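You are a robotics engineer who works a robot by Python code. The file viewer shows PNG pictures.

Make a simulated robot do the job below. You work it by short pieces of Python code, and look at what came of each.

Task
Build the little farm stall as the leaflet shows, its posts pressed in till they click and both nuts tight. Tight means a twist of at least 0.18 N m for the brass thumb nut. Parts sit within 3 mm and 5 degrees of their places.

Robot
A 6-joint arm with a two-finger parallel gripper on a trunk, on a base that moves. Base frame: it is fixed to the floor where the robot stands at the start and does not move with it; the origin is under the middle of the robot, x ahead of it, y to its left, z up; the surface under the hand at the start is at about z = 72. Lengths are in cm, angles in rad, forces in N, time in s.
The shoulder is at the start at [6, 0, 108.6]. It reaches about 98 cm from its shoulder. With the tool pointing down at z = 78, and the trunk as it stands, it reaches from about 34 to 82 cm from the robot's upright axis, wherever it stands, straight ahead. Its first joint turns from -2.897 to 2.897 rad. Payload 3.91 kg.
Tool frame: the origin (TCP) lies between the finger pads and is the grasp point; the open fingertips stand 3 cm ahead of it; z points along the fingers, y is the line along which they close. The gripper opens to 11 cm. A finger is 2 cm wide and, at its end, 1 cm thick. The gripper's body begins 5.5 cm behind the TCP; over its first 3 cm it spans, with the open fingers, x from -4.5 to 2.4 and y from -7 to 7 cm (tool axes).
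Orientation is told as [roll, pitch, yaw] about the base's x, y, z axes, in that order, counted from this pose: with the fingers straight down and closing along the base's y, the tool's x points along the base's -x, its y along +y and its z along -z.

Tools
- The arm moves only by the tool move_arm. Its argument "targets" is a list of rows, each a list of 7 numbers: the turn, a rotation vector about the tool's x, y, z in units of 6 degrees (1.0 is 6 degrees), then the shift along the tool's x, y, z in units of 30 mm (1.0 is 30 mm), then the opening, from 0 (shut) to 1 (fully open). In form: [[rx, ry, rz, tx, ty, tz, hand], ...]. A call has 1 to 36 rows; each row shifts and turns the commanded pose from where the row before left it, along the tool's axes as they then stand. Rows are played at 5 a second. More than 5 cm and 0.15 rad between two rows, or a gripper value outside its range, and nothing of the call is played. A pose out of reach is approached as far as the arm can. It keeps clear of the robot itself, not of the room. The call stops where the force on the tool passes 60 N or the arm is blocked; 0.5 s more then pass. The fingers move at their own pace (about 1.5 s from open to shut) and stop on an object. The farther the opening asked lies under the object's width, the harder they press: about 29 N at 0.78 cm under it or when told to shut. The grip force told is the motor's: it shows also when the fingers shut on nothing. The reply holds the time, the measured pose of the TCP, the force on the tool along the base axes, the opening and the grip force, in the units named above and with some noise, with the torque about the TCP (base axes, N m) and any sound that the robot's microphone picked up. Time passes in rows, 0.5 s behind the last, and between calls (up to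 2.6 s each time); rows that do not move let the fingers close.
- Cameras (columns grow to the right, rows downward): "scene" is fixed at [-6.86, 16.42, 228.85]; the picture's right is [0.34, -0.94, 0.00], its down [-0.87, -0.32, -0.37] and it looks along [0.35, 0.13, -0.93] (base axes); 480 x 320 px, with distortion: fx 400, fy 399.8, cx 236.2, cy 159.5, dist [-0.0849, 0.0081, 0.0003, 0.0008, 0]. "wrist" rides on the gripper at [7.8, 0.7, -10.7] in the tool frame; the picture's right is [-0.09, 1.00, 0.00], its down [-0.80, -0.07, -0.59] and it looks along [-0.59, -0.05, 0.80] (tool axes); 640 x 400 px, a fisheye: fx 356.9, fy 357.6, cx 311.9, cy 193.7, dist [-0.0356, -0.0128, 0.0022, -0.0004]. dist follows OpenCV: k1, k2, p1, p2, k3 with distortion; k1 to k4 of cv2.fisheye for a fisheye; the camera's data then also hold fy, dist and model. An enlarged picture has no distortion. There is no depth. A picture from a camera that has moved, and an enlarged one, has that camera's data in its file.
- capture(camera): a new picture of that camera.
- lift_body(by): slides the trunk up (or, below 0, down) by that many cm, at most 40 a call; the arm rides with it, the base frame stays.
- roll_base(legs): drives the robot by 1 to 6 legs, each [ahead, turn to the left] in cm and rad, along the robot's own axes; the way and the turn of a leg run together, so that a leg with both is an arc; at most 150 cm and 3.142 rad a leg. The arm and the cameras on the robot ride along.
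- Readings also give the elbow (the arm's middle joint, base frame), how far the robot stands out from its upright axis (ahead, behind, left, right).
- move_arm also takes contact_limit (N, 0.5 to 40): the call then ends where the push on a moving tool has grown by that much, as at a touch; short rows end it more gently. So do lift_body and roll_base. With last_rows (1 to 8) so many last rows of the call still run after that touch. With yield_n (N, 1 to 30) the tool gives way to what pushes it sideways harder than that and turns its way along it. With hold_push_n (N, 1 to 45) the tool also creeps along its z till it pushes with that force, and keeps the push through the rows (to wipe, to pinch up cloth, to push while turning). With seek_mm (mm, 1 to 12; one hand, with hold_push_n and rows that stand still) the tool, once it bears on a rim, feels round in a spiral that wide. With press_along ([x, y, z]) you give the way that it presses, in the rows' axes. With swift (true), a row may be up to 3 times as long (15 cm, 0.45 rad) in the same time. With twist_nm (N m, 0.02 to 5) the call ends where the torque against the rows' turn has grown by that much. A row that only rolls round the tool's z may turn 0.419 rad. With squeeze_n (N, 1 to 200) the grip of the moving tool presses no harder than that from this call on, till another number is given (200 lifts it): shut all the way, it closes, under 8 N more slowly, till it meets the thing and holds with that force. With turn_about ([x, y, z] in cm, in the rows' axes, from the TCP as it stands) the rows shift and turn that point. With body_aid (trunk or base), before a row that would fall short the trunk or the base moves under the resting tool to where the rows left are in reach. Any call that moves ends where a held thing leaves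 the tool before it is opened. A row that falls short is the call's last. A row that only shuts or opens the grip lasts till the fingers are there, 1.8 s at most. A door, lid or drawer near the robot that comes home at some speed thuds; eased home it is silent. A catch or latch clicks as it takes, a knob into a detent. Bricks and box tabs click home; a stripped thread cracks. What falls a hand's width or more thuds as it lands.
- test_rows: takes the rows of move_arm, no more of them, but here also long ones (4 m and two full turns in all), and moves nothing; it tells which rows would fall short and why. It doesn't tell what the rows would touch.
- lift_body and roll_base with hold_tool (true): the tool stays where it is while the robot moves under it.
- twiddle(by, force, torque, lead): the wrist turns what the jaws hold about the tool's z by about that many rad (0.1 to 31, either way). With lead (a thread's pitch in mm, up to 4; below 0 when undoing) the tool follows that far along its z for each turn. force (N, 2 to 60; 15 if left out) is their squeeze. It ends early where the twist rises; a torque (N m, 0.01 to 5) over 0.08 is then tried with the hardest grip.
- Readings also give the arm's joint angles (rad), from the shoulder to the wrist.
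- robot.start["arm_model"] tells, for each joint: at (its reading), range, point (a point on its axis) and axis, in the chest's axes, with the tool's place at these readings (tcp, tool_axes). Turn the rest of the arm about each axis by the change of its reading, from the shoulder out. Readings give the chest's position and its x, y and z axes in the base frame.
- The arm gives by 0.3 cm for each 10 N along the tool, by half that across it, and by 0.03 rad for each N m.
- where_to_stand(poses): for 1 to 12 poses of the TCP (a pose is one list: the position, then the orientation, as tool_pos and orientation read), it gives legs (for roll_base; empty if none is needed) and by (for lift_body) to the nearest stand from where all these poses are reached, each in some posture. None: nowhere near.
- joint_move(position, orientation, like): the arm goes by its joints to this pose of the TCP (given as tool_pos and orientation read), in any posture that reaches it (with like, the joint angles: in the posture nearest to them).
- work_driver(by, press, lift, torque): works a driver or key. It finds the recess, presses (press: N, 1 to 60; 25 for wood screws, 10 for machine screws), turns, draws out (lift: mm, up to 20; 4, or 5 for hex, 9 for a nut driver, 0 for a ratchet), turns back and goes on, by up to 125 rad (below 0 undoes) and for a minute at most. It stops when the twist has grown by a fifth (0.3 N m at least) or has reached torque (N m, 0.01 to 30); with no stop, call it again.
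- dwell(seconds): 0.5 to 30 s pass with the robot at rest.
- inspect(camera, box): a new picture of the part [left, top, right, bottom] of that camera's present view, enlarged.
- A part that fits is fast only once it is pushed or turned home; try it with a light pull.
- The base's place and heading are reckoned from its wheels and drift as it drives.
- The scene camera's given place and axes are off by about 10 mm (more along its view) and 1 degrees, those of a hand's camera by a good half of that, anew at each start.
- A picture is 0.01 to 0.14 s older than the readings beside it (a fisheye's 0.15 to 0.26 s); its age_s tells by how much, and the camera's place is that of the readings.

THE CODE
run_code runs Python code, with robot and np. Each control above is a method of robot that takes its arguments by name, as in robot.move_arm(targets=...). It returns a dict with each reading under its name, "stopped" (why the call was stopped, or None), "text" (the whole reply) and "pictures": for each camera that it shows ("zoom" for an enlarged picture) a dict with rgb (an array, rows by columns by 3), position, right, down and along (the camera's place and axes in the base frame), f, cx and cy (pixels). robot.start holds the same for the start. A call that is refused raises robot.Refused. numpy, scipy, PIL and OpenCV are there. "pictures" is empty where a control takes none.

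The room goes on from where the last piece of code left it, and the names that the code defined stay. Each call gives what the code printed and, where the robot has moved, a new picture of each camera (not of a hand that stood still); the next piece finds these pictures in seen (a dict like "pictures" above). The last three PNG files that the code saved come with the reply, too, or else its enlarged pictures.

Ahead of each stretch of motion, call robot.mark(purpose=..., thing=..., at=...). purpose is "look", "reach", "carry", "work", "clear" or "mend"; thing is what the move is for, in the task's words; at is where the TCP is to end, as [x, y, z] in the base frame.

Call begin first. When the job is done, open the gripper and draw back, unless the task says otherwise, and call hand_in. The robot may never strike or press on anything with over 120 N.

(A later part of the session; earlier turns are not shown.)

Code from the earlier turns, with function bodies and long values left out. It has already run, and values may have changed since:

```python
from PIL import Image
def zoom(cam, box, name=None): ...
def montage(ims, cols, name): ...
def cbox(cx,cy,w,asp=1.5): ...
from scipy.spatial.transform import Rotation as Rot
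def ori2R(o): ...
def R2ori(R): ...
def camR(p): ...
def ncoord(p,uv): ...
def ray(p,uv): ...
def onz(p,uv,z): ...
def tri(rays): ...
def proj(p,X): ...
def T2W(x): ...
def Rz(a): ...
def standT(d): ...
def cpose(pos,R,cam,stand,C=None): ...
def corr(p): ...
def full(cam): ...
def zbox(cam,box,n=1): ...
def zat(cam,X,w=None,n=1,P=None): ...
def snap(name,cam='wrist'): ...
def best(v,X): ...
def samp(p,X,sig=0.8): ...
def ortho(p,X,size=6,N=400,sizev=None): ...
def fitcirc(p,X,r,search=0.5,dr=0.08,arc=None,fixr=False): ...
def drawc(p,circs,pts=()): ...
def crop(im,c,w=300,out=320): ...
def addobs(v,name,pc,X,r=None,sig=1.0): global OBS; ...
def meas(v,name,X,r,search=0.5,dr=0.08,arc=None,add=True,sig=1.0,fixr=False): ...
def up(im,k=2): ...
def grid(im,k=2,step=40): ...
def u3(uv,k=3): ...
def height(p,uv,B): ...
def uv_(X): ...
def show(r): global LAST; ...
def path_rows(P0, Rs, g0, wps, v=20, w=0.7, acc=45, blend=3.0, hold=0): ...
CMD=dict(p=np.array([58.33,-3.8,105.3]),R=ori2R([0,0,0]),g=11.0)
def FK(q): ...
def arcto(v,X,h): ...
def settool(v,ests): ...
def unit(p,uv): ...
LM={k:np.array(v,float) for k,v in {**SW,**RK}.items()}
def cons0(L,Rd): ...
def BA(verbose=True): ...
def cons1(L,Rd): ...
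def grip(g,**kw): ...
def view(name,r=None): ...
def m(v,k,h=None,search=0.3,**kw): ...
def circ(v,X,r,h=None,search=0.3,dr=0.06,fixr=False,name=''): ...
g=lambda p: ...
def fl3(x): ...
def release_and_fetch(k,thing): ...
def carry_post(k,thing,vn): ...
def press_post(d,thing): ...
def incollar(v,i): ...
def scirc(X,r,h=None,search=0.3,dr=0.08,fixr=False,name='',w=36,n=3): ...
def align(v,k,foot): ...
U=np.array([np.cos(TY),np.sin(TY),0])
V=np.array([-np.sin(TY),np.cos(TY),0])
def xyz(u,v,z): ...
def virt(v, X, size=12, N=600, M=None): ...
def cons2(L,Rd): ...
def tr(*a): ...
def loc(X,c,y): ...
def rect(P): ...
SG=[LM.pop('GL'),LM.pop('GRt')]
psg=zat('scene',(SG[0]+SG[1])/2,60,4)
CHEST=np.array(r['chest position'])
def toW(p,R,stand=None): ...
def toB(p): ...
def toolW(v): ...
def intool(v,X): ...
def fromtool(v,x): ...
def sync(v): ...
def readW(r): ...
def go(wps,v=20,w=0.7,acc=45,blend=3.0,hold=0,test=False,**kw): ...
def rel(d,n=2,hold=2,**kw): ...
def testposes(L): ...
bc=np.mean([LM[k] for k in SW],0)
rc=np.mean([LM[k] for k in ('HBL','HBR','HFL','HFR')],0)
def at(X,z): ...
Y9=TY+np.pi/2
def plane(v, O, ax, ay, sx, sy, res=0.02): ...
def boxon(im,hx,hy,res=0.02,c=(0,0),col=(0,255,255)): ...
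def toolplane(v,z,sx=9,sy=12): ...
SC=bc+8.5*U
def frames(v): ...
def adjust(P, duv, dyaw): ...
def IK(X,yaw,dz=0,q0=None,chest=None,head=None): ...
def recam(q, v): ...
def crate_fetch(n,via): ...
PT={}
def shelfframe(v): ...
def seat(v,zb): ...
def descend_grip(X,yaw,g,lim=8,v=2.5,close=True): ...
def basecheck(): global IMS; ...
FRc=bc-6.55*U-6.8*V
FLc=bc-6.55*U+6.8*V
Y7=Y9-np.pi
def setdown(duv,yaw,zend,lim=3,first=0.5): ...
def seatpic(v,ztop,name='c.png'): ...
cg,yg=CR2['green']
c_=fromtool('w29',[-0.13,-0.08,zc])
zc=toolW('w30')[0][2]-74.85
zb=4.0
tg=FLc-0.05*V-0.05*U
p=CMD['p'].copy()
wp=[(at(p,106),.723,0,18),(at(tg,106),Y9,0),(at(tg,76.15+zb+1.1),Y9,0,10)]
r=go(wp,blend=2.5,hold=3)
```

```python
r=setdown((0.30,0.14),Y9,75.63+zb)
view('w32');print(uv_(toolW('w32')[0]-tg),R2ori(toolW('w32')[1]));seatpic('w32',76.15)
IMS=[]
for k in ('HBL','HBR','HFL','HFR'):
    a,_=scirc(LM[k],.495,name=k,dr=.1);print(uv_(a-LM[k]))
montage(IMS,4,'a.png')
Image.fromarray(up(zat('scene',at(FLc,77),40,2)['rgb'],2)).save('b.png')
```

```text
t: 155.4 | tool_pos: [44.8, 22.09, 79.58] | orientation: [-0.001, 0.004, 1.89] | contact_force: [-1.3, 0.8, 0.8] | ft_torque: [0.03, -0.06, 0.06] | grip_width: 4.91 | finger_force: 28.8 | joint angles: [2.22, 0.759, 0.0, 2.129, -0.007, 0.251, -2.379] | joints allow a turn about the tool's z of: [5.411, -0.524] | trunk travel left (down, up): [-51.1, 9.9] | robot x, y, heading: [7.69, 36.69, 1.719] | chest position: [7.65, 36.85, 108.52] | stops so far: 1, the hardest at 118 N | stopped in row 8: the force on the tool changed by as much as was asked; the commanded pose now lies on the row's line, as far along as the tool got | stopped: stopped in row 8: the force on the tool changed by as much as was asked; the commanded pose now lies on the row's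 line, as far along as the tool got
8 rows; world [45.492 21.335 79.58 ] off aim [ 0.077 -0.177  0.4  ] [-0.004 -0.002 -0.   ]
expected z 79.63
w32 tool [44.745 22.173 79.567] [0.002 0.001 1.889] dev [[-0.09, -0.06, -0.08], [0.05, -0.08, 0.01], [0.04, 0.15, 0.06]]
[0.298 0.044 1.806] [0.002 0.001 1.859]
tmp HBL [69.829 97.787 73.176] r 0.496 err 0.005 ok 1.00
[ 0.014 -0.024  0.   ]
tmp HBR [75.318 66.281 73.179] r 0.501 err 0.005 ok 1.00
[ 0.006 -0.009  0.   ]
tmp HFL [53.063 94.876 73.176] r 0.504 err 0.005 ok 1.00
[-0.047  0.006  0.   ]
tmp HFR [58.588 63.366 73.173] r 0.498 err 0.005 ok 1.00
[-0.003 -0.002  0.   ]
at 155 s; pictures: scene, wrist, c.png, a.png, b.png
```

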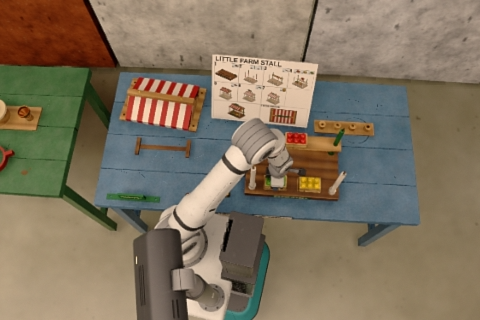

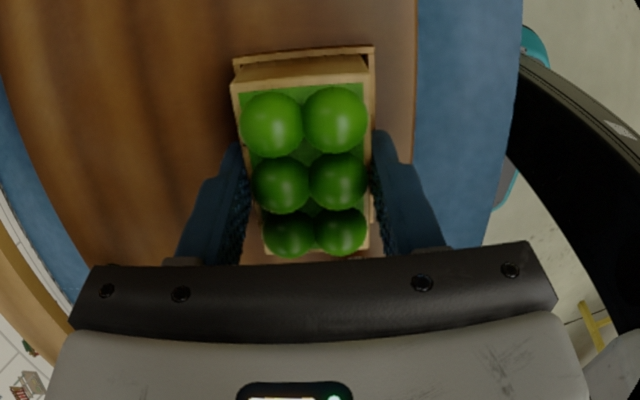

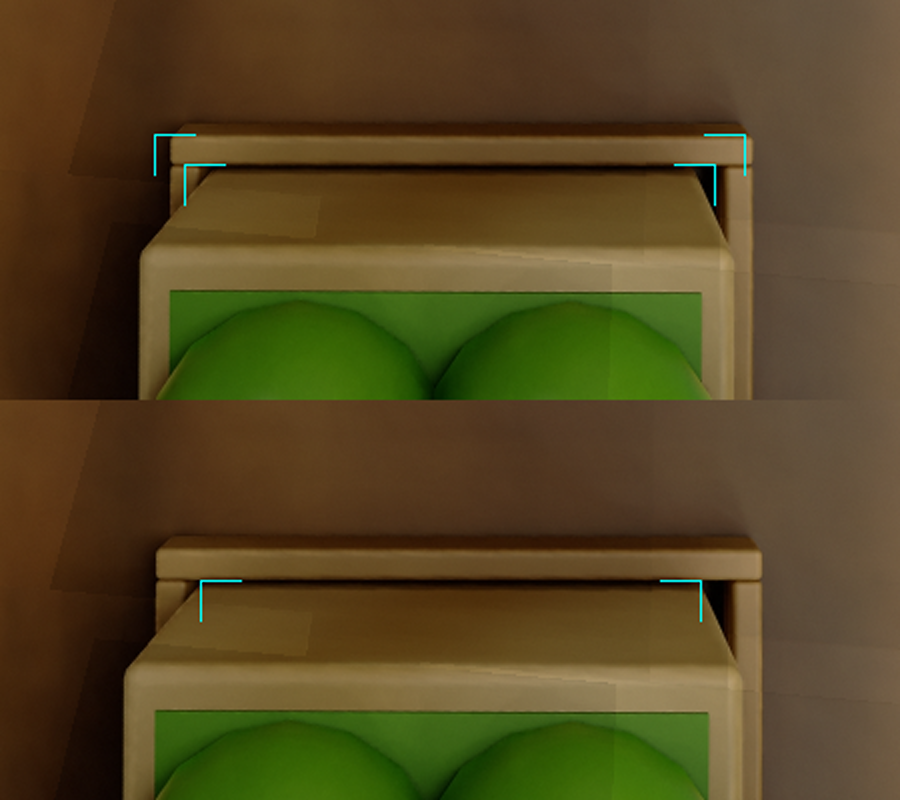

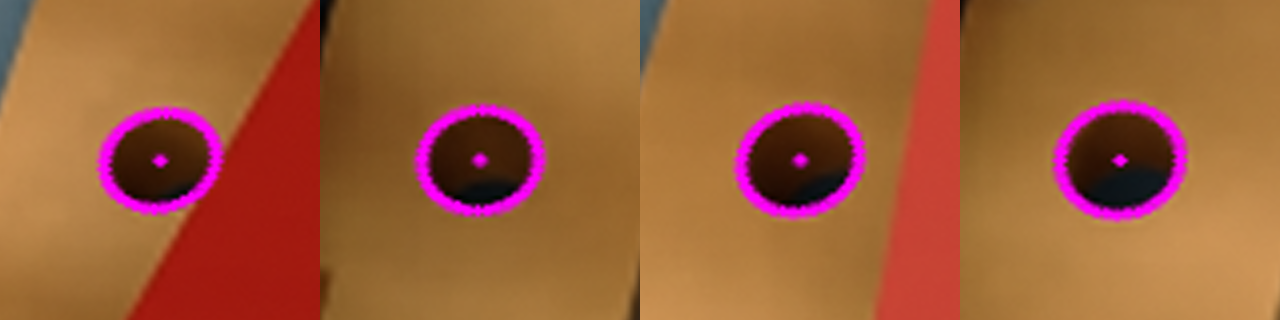

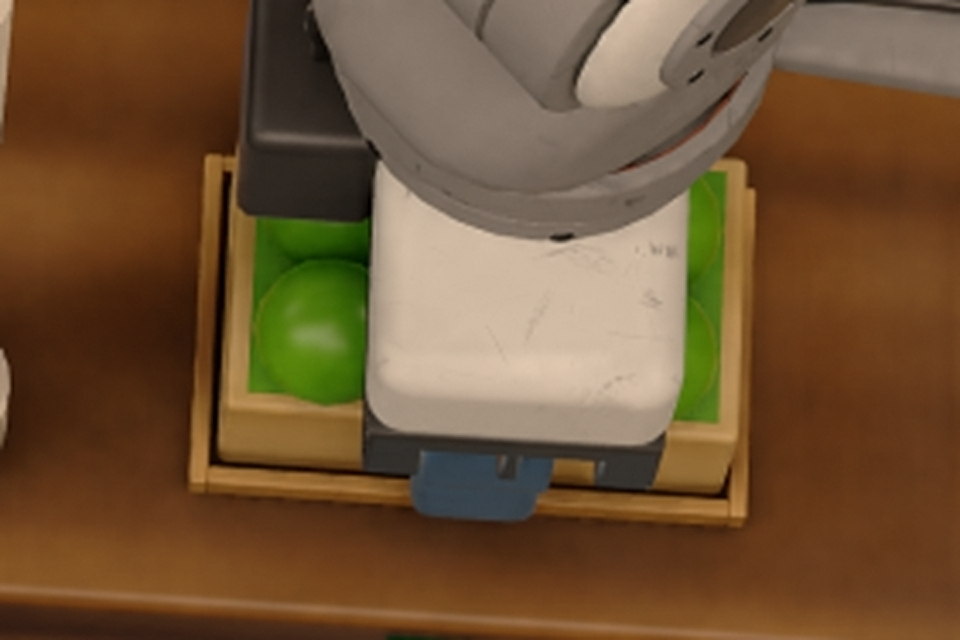

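```python
p=CMD['p'].copy()
robot.mark(purpose='clear',thing='green crate',at=toB(at(p,104)))
r=grip(6.8)
CMD['p']=readW(r)[0];YR=0.1730+np.pi/2
robot.mark(purpose='reach',thing='roof',at=toB(at(rc,81.5)))
wp=[(at(p,90),Y9,6.8,16),(at(p,105.5),Y9,6.8),(xyz(59,23,105),Y9-0.03,6),(at(rc,91),YR,4.6),(at(rc,86),YR,4.6,12)]
go(wp,blend=[6,3.5,6,2.4],hold=2,test=True)
r=go(wp,blend=[6,3.5,6,2.4],hold=2)
view('w33');print(toolW('w33')[0]-rc,R2ori(toolW('w33')[1]))
def ridgepic(v,z): 
    im=boxon(toolplane(v,z,8,24),1.2,4);return boxon(im,0.3,0.3,c=(0,9.5))
Image.fromarray(ridgepic('w33',toolW('w33')[0][2]-80.2)).save('b.png')
IMS=[]
for k in ('HBL','HBR','HFL','HFR'):
    a,_=scirc(LM[k],.495,name=k,dr=.1);print(uv_(a-LM[k]))
Image.fromarray(up(zat('scene',at(bc,84),120,2)['rgb'],2)).save('a.png')
```

```text
t: 156.1 | tool_pos: [44.8, 22.08, 79.56] | orientation: [-0.001, 0.004, 1.889] | contact_force: [1.2, 0.2, -0.8] | mean force: [-0.02, -0.23, 0.42] | ft_torque: [0.02, 0.01, 0.02] | grip_width: 6.79 | finger_force: 0.0 | joint angles: [2.22, 0.761, 0.0, 2.128, -0.005, 0.251, -2.381] | joints allow a turn about the tool's z of: [5.411, -0.524] | trunk travel left (down, up): [-51.1, 9.9] | robot x, y, heading: [7.69, 36.69, 1.719] | chest position: [7.65, 36.84, 108.52] | stops so far: 1, the hardest at 118 N | stopped: None
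32 rows every row is in reach
t: 162.6 | tool_pos: [61.71, 81.98, 85.92] | orientation: [0.004, 0.0, 1.775] | contact_force: [0.5, 0.4, 0.0] | mean force: [0.32, -0.02, 0.02] | ft_torque: [0.02, 0.01, 0.0] | grip_width: 4.7 | finger_force: 0.1 | joint angles: [1.105, 1.023, 0.0, 1.21, 0.002, 0.911, -1.157] | joints allow a turn about the tool's z of: [4.014, -1.745] | trunk travel left (down, up): [-51.1, 9.9] | robot x, y, heading: [7.69, 36.69, 1.719] | chest position: [7.65, 36.87, 108.52] | stops so far: 1, the hardest at 118 N | stopped: None
32 rows; world [64.191 80.691 85.92 ] off aim [-0.013  0.104 -0.08 ] [-0.001  0.004  0.001]
w33 tool [61.657 82.03  85.895] [ 0.002 -0.004  1.774] dev [[0.06, -0.15, -0.05], [0.05, -0.05, 0.02], [-0.11, 0.2, 0.02]]
[-0.065  0.156 12.72 ] [ 0.002 -0.004  1.744]
tmp HBL [69.454 97.648 73.176] r 0.499 err 0.029 ok 1.00
[-0.385 -0.05   0.   ]
tmp HBR [75.318 66.281 73.179] r 0.500 err 0.005 ok 1.00
[ 0.006 -0.009  0.   ]
tmp HFL [53.064 94.877 73.176] r 0.504 err 0.005 ok 1.00
[-0.046  0.006  0.   ]
tmp HFR [58.588 63.365 73.173] r 0.498 err 0.005 ok 1.00
[-0.003 -0.003  0.   ]
at 163 s; pictures: scene, wrist, b.png, a.png
```

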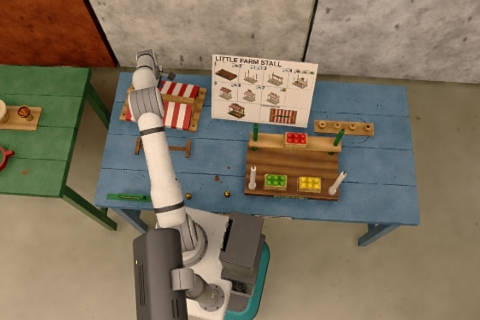

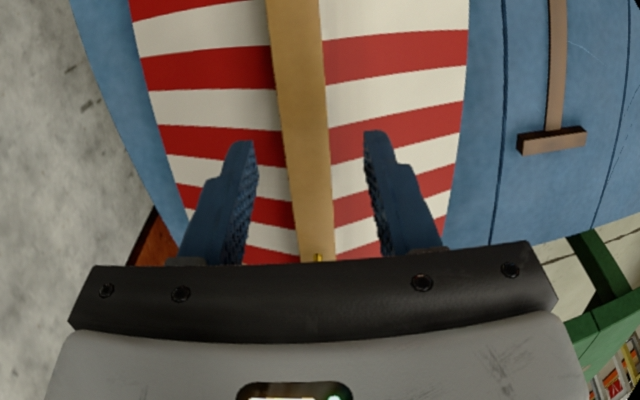

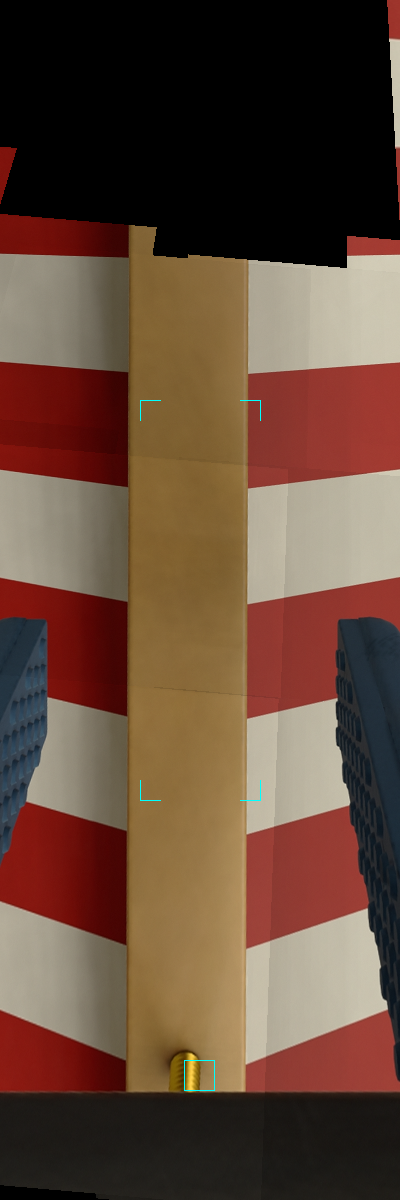

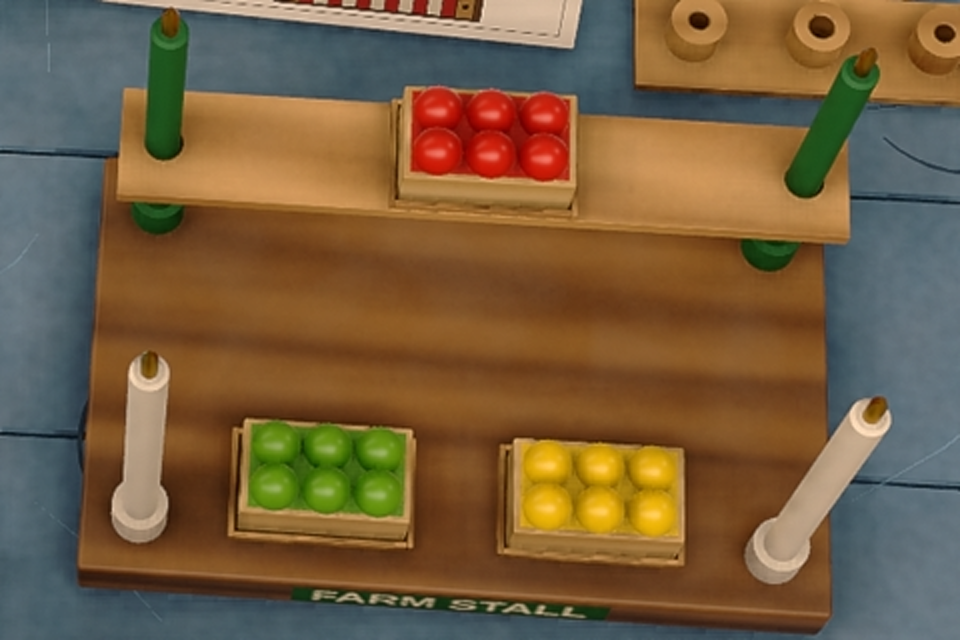

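```python
ims=[]
for c,z in ((FLc,78.45),(FRc,78.45),(SC,86.93)):
    ps=zat('scene',at(c,z),42,2);ims.append(boxon(plane([ps],at(c,z),-V,-U,11,8),4.2,2.5))
montage(ims,3,'a.png')
c_=fromtool('w33',[0.15,-0.22,5.7])+(CMD['p']-toolW('w33')[0])*0.5
r=descend_grip(at(c_,81.55),YR,4.6)
view('w34');print(toolW('w34')[0]-rc,R2ori(toolW('w34')[1]))
zr=toolW('w34')[0][2]-80.2
Image.fromarray(ridgepic('w34',zr)).save('b.png')
IMS=[];HN={}
for k in ('HBR','HFL','HFR'):
    HN[k],_=scirc(LM[k],.495,name=k,dr=.1);print(uv_(HN[k]-LM[k]),intool('w34',HN[k]))
```

```text
t: 165.0 | tool_pos: [61.75, 82.07, 81.21] | orientation: [0.004, 0.0, 1.775] | contact_force: [0.2, -0.9, -1.0] | ft_torque: [0.01, 0.02, -0.02] | grip_width: 4.7 | finger_force: 0.1 | joint angles: [1.105, 1.101, 0.0, 1.187, 0.002, 0.855, -1.159] | joints allow a turn about the tool's z of: [4.014, -1.745] | trunk travel left (down, up): [-51.1, 9.9] | robot x, y, heading: [7.69, 36.69, 1.719] | chest position: [7.66, 36.88, 108.52] | stops so far: 1, the hardest at 118 N | stopped: None
10 rows; world [64.234 80.78  81.21 ] off aim [-0.163  0.207 -0.34 ] [-0.001  0.004  0.001]
t: 166.0 | tool_pos: [61.76, 82.08, 81.23] | orientation: [0.004, 0.0, 1.775] | contact_force: [0.1, -0.2, 0.9] | mean force: [-0.1, -0.02, 0.06] | ft_torque: [-0.13, 0.19, 0.01] | grip_width: 2.37 | finger_force: 29.0 | joint angles: [1.105, 1.101, 0.0, 1.187, 0.002, 0.855, -1.157] | joints allow a turn about the tool's z of: [4.014, -1.745] | trunk travel left (down, up): [-51.1, 9.9] | robot x, y, heading: [7.69, 36.69, 1.719] | chest position: [7.66, 36.88, 108.52] | stops so far: 1, the hardest at 118 N | stopped: None
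w34 tool [61.747 82.134 81.312] [ 0.004 -0.003  1.775] dev [[0.07, -0.12, 0.05], [0.01, -0.05, -0.08], [-0.08, 0.18, 0.04]]
[0.029 0.257 8.137] [ 0.004 -0.003  1.745]
tmp HBR [75.231 66.275 73.179] r 0.500 err 0.005 ok 1.00
[-0.08   0.009  0.   ] [16.274 -8.337  8.062]
tmp HFL [52.956 94.85  73.176] r 0.499 err 0.005 ok 1.00
[-0.157  0.012  0.   ] [-15.727   8.652   8.209]
tmp HFR [58.502 63.349 73.173] r 0.497 err 0.005 ok 1.00
[-0.091  0.006  0.   ] [16.258  8.645  8.13 ]
at 166 s; pictures: scene, wrist, a.png, b.png
```

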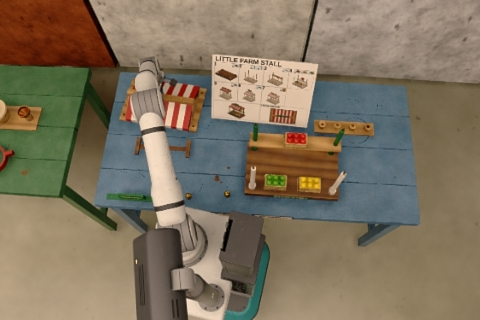

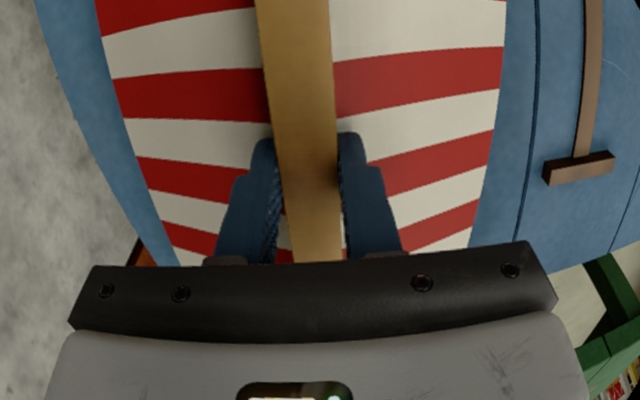

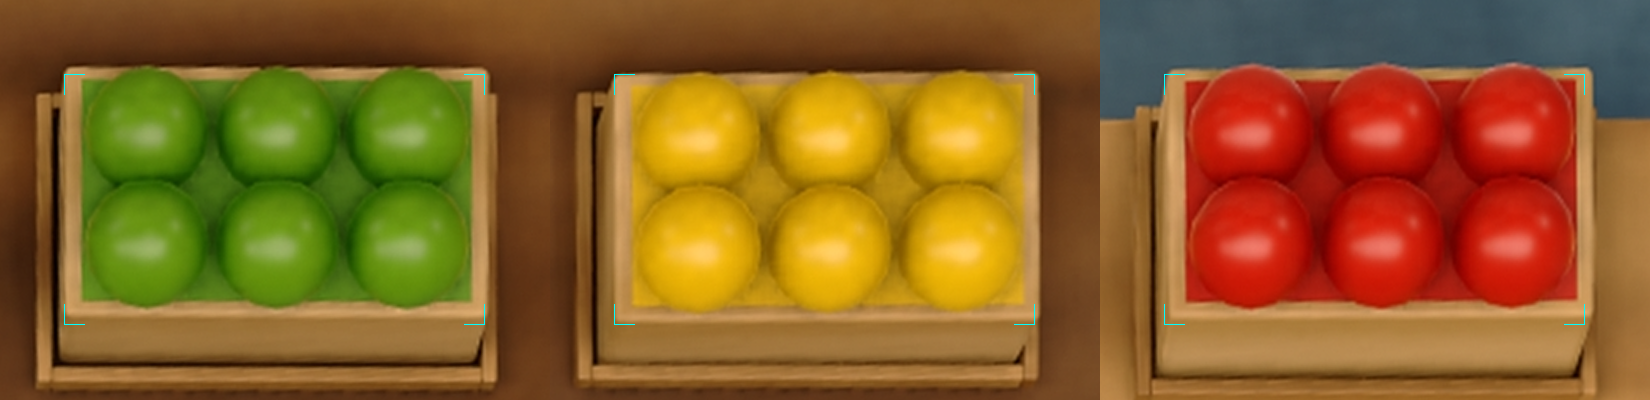

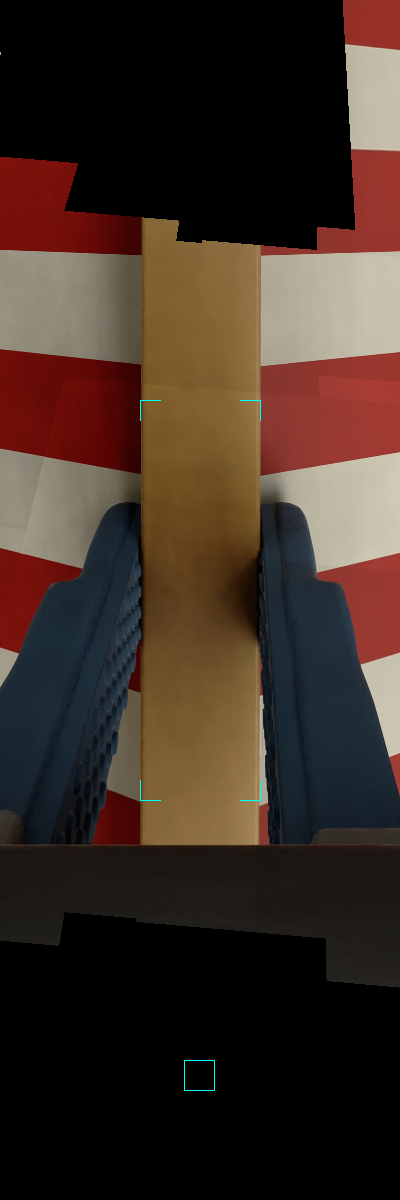

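```python
basecheck()
tg=bc+0.22*V
CMD['p']=CMD['p']*0.6+toolW('w34')[0]*0.4;CMD['R']=ori2R([0.003,-0.001,YR]);p=CMD['p'].copy()
robot.mark(purpose='carry',thing='roof',at=toB(at(tg,106.1)))
wp=[(at(p,87),YR,0,8),(xyz(67,58.5,100),YR+0.05,0),(xyz(56,41,111.3),Y9,0),(at(tg,111.3),Y9,0),(at(tg,109.3),Y9,0,5)]
go(wp,v=18,acc=30,blend=[2.5,6,4,1],hold=2,test=True)
r=go(wp,v=18,acc=30,blend=[2.5,6,4,1],hold=2)
view('w35');print(uv_(toolW('w35')[0]-tg),R2ori(toolW('w35')[1]))
montage([ridgepic('w34',zr)[200:900],ridgepic('w35',zr)[200:900]],2,'b.png')
PS={k:zat('scene',at(LM[k],100),24,3) for k in ('BL','BR','FL','FR')};montage([p['rgb'] for p in PS.values()],2,'a.png')
```

```text
tmp FL [40.701 29.616 77.762] r 1.401 err 0.007 ok 1.00
[-0.003  0.003  0.   ]
tmp FR [49.819 -1.052 77.761] r 1.400 err 0.005 ok 1.00
[-0.012  0.001  0.   ]
Traceback (most recent call last):
  File "code64", line 7, in <module>
    go(wp,v=18,acc=30,blend=[2.5,6,4,1],hold=2,test=True)
    ~~^^^^^^^^^^^^^^^^^^^^^^^^^^^^^^^^^^^^^^^^^^^^^^^^^^^
  File "code38", line 19, in go
    if test: print(len(rows),'rows',robot.test_rows(targets=rows)['text']);return rows
                                    ~~~~~~~~~~~~~~~^^^^^^^^^^^^^^
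Refused: the rows must be a list of 1 to 36 entries
at 166 s; pictures: 1394_zoom.png, 1395_zoom.png, 1396_zoom.png
```

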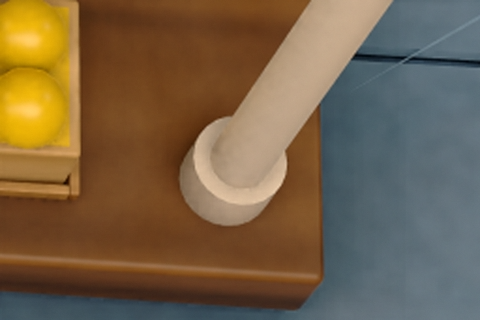

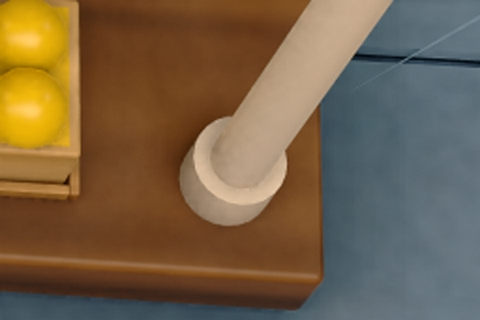

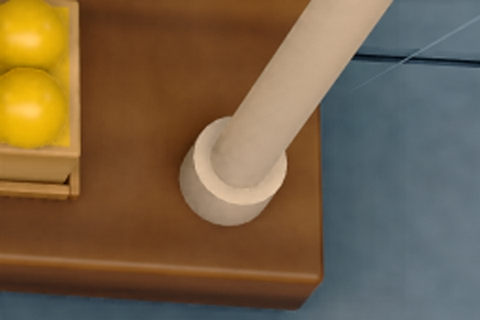

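```python
r=go([(at(p,85),YR,0)],v=6,acc=20,hold=2)
view('w35');print(toolW('w35')[0]-rc,R2ori(toolW('w35')[1]))
montage([ridgepic('w34',zr)[200:900],ridgepic('w35',zr)[200:900]],2,'b.png')
IMS=[]
HT={k:intool('w34',HN[k]) for k in HN}
for k in HT:
    a,_=scirc(fromtool('w35',HT[k]),.495,name=k,dr=.1,search=.5);print(HT[k],intool('w35',a))
montage(IMS,3,'a.png')
```

```text
t: 167.5 | tool_pos: [61.71, 82.16, 84.92] | orientation: [0.004, 0.0, 1.775] | contact_force: [0.4, -0.5, -2.2] | mean force: [0.19, 0.18, -2.52] | ft_torque: [0.0, 0.04, 0.0] | grip_width: 2.37 | finger_force: 28.5 | joint angles: [1.103, 1.04, 0.0, 1.203, 0.002, 0.901, -1.157] | joints allow a turn about the tool's z of: [4.014, -1.745] | trunk travel left (down, up): [-51.1, 9.9] | robot x, y, heading: [7.69, 36.69, 1.719] | chest position: [7.66, 36.88, 108.52] | stops so far: 1, the hardest at 118 N | stopped: None
7 rows; world [64.197 80.871 84.92 ] off aim [-0.135  0.19  -0.08 ] [-0.001  0.004  0.001]
w35 tool [61.703 82.17  84.96 ] [ 0.003 -0.004  1.775] dev [[0.15, -0.21, 0.01], [0.01, -0.01, -0.04], [-0.16, 0.22, 0.03]]
[-0.015  0.294 11.784] [ 0.003 -0.004  1.745]
tmp HBR [75.145 66.307 76.808] r 0.497 err 0.005 ok 1.00
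[16.274 -8.337  8.062] [16.284 -8.291  8.062]
tmp HFL [52.864 94.856 76.84 ] r 0.502 err 0.005 ok 1.00
[-15.727   8.652   8.209] [-15.69    8.715   8.209]
tmp HFR [58.457 63.368 76.786] r 0.499 err 0.005 ok 1.00
[16.258  8.645  8.13 ] [16.291  8.654  8.129]
at 168 s; pictures: scene, wrist, b.png, a.png
```

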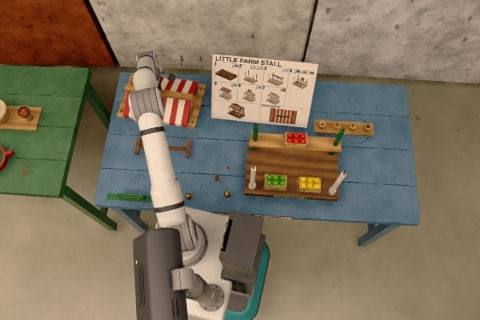

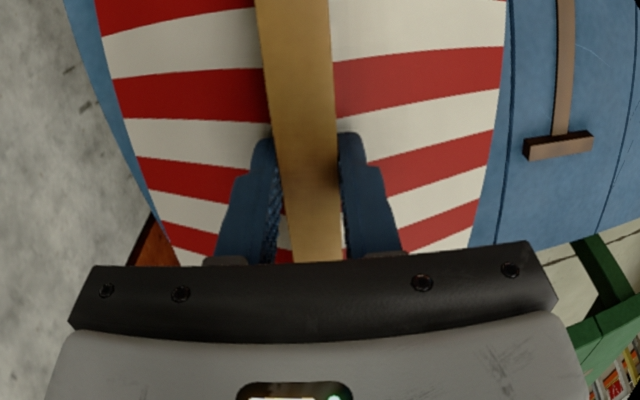

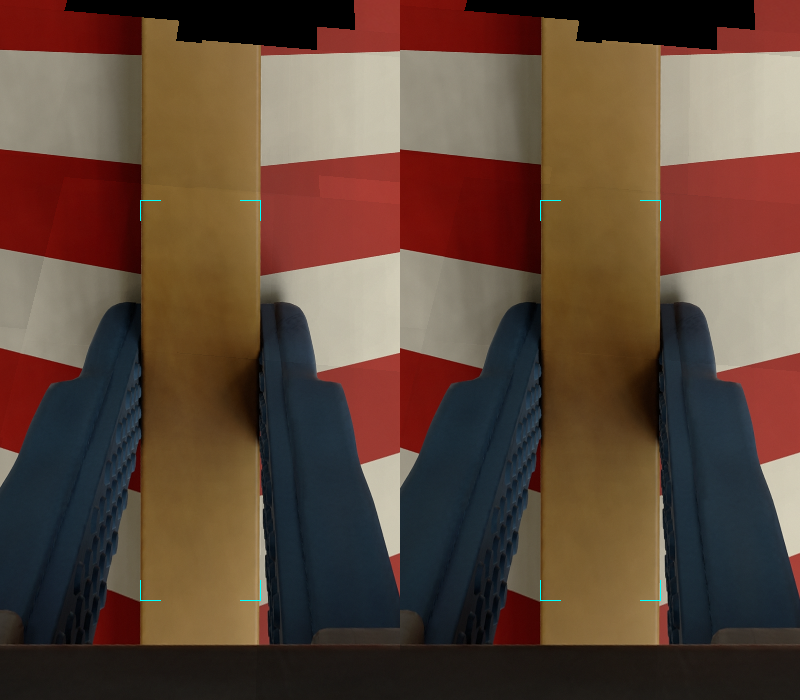

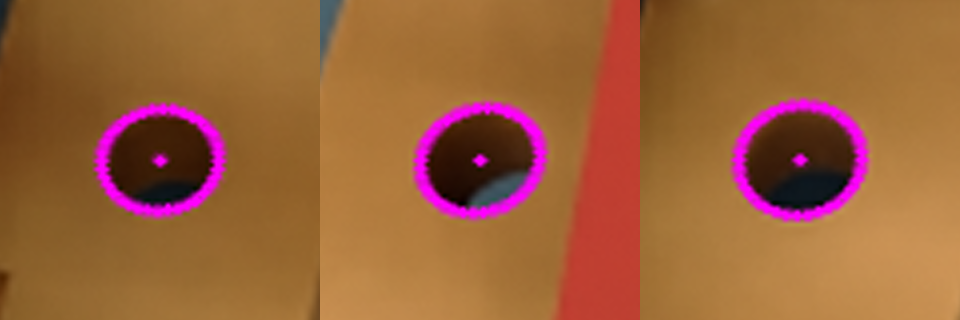

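```python
CMD['p']=CMD['p']*0.5+toolW('w35')[0]*0.5
tg=bc+0.22*V
wp=[(xyz(67,58.5,99),YR+0.05,0),(xyz(56,41,111.3),Y9,0),(at(tg,111.3),Y9,0),(at(tg,109.3),Y9,0,5)]
go(wp,v=18,acc=30,blend=[6,4,1],hold=3,test=True)
r=go(wp,v=18,acc=30,blend=[6,4,1],hold=3)
view('w36');print(uv_(toolW('w36')[0]-tg),R2ori(toolW('w36')[1]))
montage([ridgepic('w34',zr)[200:900],ridgepic('w36',zr)[200:900]],2,'b.png')
PS={k:zat('scene',at(LM[k],100),24,3) for k in ('BL','BR','FL','FR')};montage([p['rgb'] for p in PS.values()],2,'a.png')
```

```text
35 rows every row is in reach
t: 174.7 | tool_pos: [52.79, 17.77, 109.26] | orientation: [-0.006, 0.006, 1.885] | contact_force: [-0.6, 0.7, -2.8] | mean force: [0.05, 0.25, -2.19] | ft_torque: [0.02, 0.01, 0.02] | grip_width: 2.37 | finger_force: 29.1 | joint angles: [2.218, 0.372, 0.0, 1.703, -0.002, 1.058, -2.381] | joints allow a turn about the tool's z of: [5.411, -0.524] | trunk travel left (down, up): [-51.1, 9.9] | robot x, y, heading: [7.69, 36.69, 1.719] | chest position: [7.65, 36.84, 108.52] | stops so far: 1, the hardest at 118 N | stopped: None
35 rows; world [ 53.349  16.777 109.26 ] off aim [-0.007 -0.14  -0.04 ] [-0.004 -0.007 -0.005]
w36 tool [ 52.755  17.788 109.346] [-0.004  0.004  1.887] dev [[-0.04, 0.02, 0.09], [0.04, -0.02, -0.09]]
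[-0.074 -0.103 31.585] [-0.004  0.004  1.857]
at 175 s; pictures: scene, wrist, b.png, a.png
```

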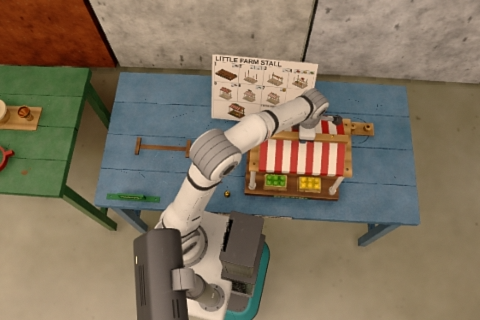

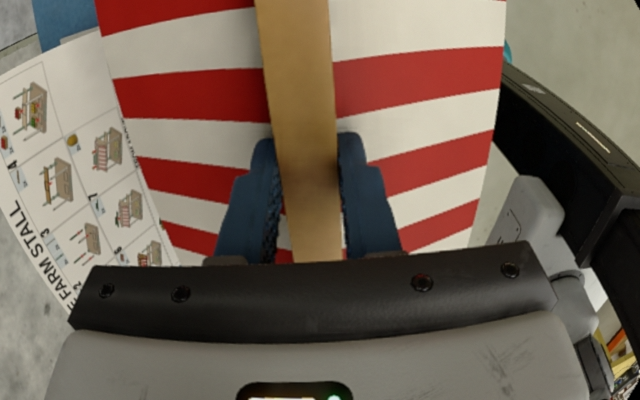

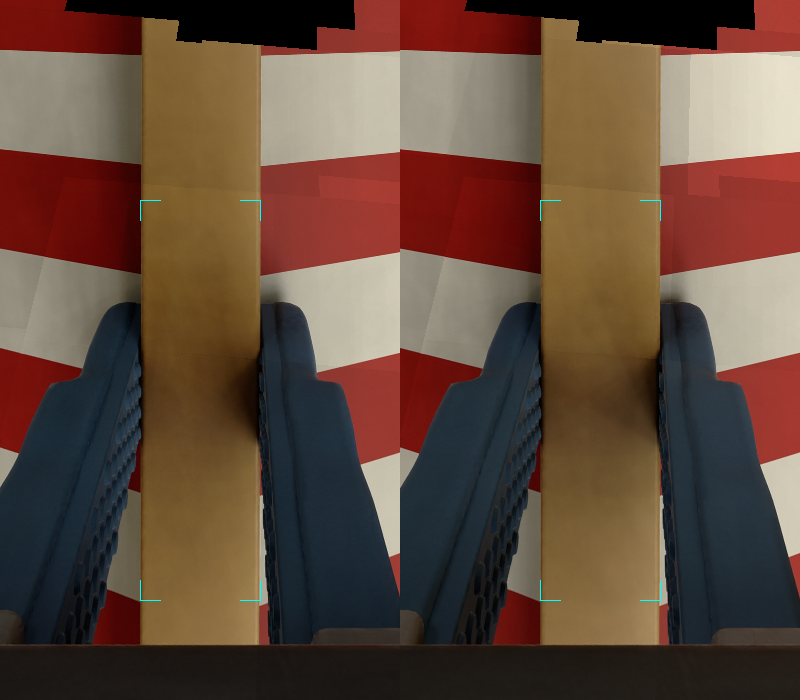

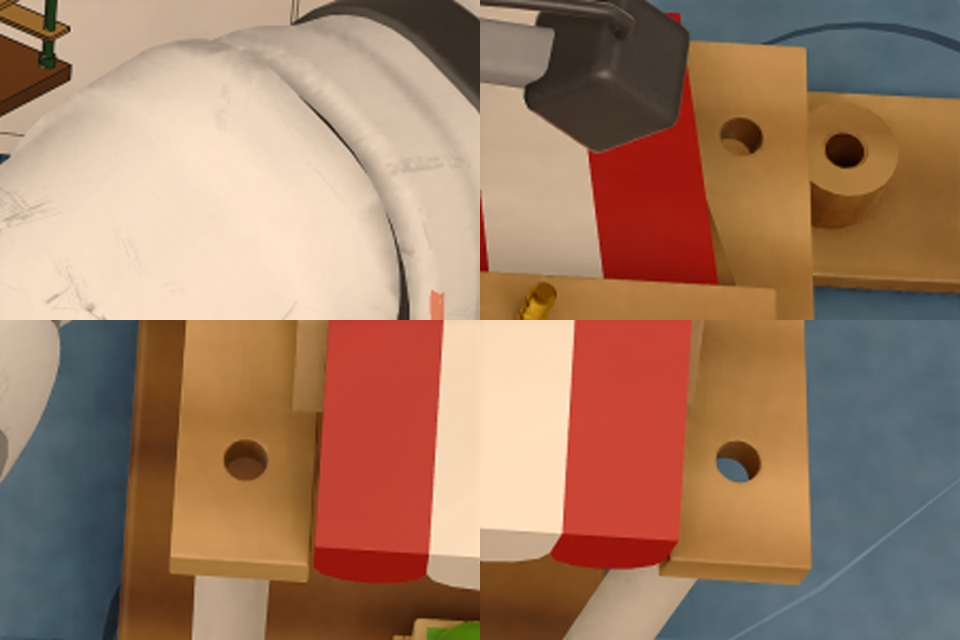

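```python
def roofoff(v):
    global IMS
    IMS=[];D=[]
    for k in HT:
        X=fromtool(v,HT[k]);a,_=scirc(X,.498,name=k,dr=.1,search=.5);d=uv_(a-PT[k[1:]]);D.append(d);print('   by scene',d,'by tool',uv_(X-PT[k[1:]]))
    return np.array(D)
D=roofoff('w36');montage(IMS,3,'a.png')
```

```text
tmp HBR [ 66.146   3.624 101.385] r 0.510 err 0.005 ok 1.00
   by scene [-0.023 -0.198  4.825] by tool [-0.25  -0.246  4.825]
tmp HFL [ 40.846  29.535 101.038] r 0.505 err 0.005 ok 1.00
   by scene [ 0.103 -0.126  4.478] by tool [-0.142 -0.168  4.478]
tmp HFR [ 49.858  -1.168 101.245] r 0.506 err 0.005 ok 1.00
   by scene [-0.02  -0.125  4.685] by tool [-0.251 -0.153  4.685]
at 175 s; pictures: a.png
```

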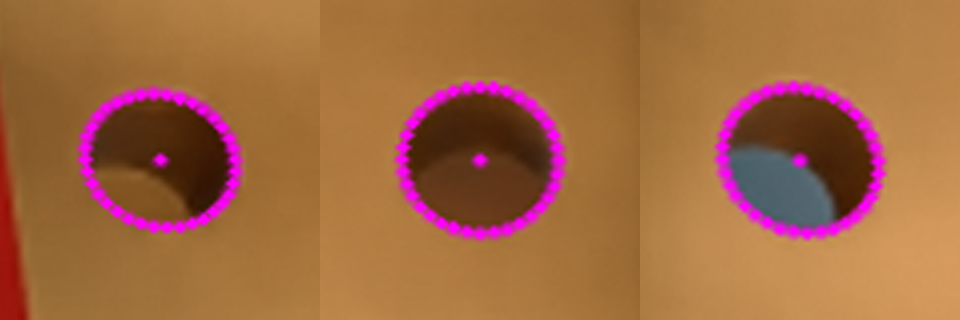

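```python
p=CMD['p'].copy();e=p-0.10*U+0.10*V;Rn=ori2R([0.005,-0.0045,Y9+0.003])
r=go([(at(e,108.6),Rn,0),(at(e,105.5),Rn,0)],v=1.6,blend=0.1,contact_limit=6)
view('w37');print(uv_(toolW('w37')[0]-tg),R2ori(toolW('w37')[1]))
PS={k:zat('scene',at(LM[k],98),24,3) for k in ('BL','BR','FL','FR')};montage([p['rgb'] for p in PS.values()],2,'a.png')
```

```text
t: 177.9 | tool_pos: [52.74, 17.88, 105.94] | orientation: [0.003, -0.001, 1.892] | contact_force: [0.1, 0.9, -1.9] | ft_torque: [-0.15, -0.13, -0.09] | grip_width: 2.37 | finger_force: 29.0 | joint angles: [2.217, 0.408, 0.0, 1.744, -0.002, 0.991, -2.386] | joints allow a turn about the tool's z of: [5.411, -0.524] | trunk travel left (down, up): [-51.1, 9.9] | robot x, y, heading: [7.69, 36.69, 1.719] | chest position: [7.66, 36.84, 108.51] | stops so far: 1, the hardest at 118 N | stopped in row 13: the force on the tool changed by as much as was asked; the commanded pose now lies on the row's line, as far along as the tool got | stopped: stopped in row 13: the force on the tool changed by as much as was asked; the commanded pose now lies on the row's line, as far along as the tool got
13 rows; world [ 53.302  16.889 105.94 ] off aim [ 0.071 -0.096  0.44 ] [-0.003 -0.003 -0.001]
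w37 tool [ 52.762  17.882 106.035] [ 0.002 -0.003  1.893] dev [[0.02, 0.0, 0.1], [-0.02, -0.0, -0.1]]
[-0.038 -0.017 28.274] [ 0.002 -0.003  1.863]
at 178 s; pictures: scene, wrist, a.png
```

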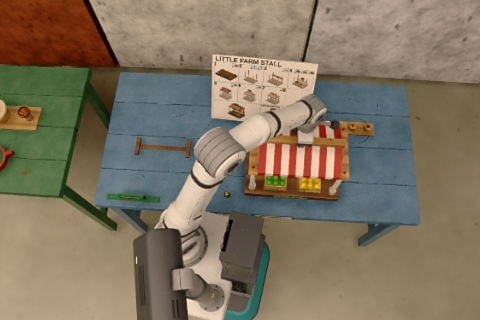

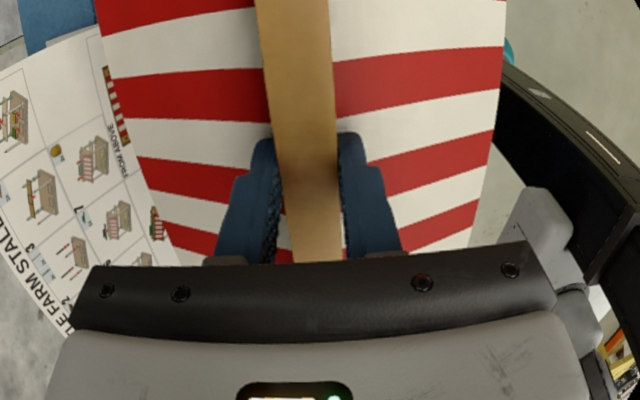

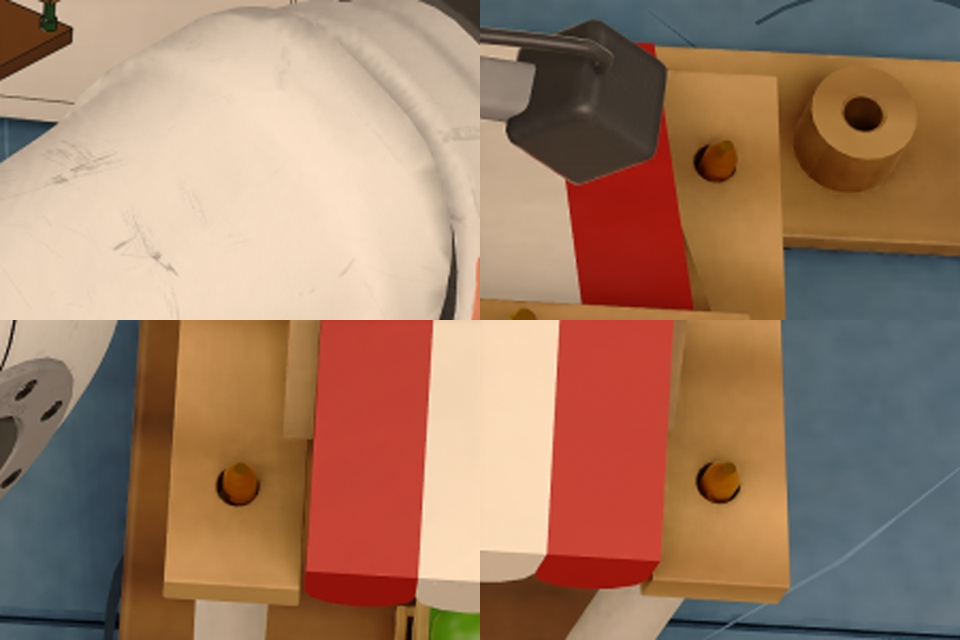

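```python
pc=corr(psg);B=onz(pc,u3((1027,519)),72.45);print('board top',height(pc,u3((972,456)),B))
IMS=[];SGm=[scirc(at(s,72.45),.39,name='sign',dr=.1,search=.4)[0] for s in SG];montage(IMS,2,'c.png')
sg=(SGm[0]+SGm[1])/2;d=SGm[0]-SGm[1];YG=np.arctan2(d[1],d[0]);print(sg,YG,np.linalg.norm(d))
assert abs(np.linalg.norm(d)-19)<0.1
p=CMD['p'].copy()
robot.mark(purpose='clear',thing='roof',at=toB(at(p,115.5)))
r=grip(4.4)
r=show(robot.lift_body(by=9.5));CHEST[2]+=9.5
CMD['p'],Rm=readW(r);CMD['R']=Rot.from_rotvec([0,-0.002,0]).as_matrix()@Rm
robot.mark(purpose='reach',thing='sign',at=toB(at(sg,76.3)))
wp=[(xyz(56,27,112),Y9,4),(xyz(49,58,94),YG,3.6),(at(sg,86),YG,3.6,16),(at(sg,81.5),YG,3.6,10)]
go(wp,blend=[8,6,2],hold=2,test=True)
r=go(wp,blend=[8,6,2],hold=2)
view('w38');print(toolW('w38')[0]-sg,R2ori(toolW('w38')[1]))
Image.fromarray(ridgepic('w38',toolW('w38')[0][2]-72.45)).save('b.png')
Image.fromarray(up(zat('scene',at(bc,96),135,2)['rgb'],2)).save('a.png')
```

```text
board top (np.float64(76.43166108321353), array([-0.035,  0.018]))
tmp sign [17.102 83.29  72.45 ] r 0.391 err 0.005 ok 1.00
tmp sign [22.57  65.103 72.45 ] r 0.389 err 0.004 ok 1.00
[19.836 74.197 72.45 ] 1.862851866590581 18.99110908842678
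t: 178.7 | tool_pos: [52.72, 17.94, 106.11] | orientation: [0.003, -0.001, 1.893] | contact_force: [0.2, -0.5, 0.0] | mean force: [0.12, -0.07, -0.28] | ft_torque: [0.04, -0.01, 0.01] | grip_width: 4.36 | finger_force: 0.2 | joint angles: [2.217, 0.408, 0.0, 1.745, -0.002, 0.99, -2.384] | joints allow a turn about the tool's z of: [5.411, -0.524] | trunk travel left (down, up): [-51.1, 9.9] | robot x, y, heading: [7.69, 36.69, 1.719] | chest position: [7.65, 36.85, 108.52] | stops so far: 1, the hardest at 118 N | stopped: None
t: 180.4 | tool_pos: [52.75, 17.9, 115.46] | orientation: [0.003, -0.002, 1.892] | contact_force: [0.1, 1.0, -1.3] | ft_torque: [-0.01, 0.0, 0.0] | grip_width: 4.36 | finger_force: 0.0 | joint angles: [2.218, 0.408, 0.0, 1.747, -0.002, 0.988, -2.386] | trunk travel left (down, up): [-60.6, 0.4] | robot x, y, heading: [7.69, 36.69, 1.719] | chest position: [7.6, 36.72, 118.12] | stops so far: 1, the hardest at 118 N | stopped: None
27 rows every row is in reach
t: 185.9 | tool_pos: [17.49, 74.05, 81.63] | orientation: [0.003, -0.001, 1.892] | contact_force: [-1.0, 0.5, 0.1] | mean force: [-0.07, 0.25, 0.27] | ft_torque: [0.01, 0.0, -0.03] | grip_width: 3.78 | finger_force: 0.1 | joint angles: [0.483, 0.923, 0.0, 2.349, -0.021, -0.127, -0.632] | joints allow a turn about the tool's z of: [3.665, -2.443] | trunk travel left (down, up): [-60.6, 0.4] | robot x, y, heading: [7.69, 36.69, 1.719] | chest position: [7.61, 36.74, 118.12] | stops so far: 1, the hardest at 118 N | stopped: None
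27 rows; world [19.753 74.091 81.63 ] off aim [-0.082 -0.105  0.13 ] [ 0.     0.003 -0.001]
w38 tool [17.44  74.06  81.614] [ 0.002 -0.002  1.892] dev [[-0.05, 0.01, -0.02], [0.05, -0.01, 0.02]]
[-0.132 -0.094  9.164] [ 0.002 -0.002  1.862]
at 186 s; pictures: scene, wrist, c.png, b.png, a.png
```

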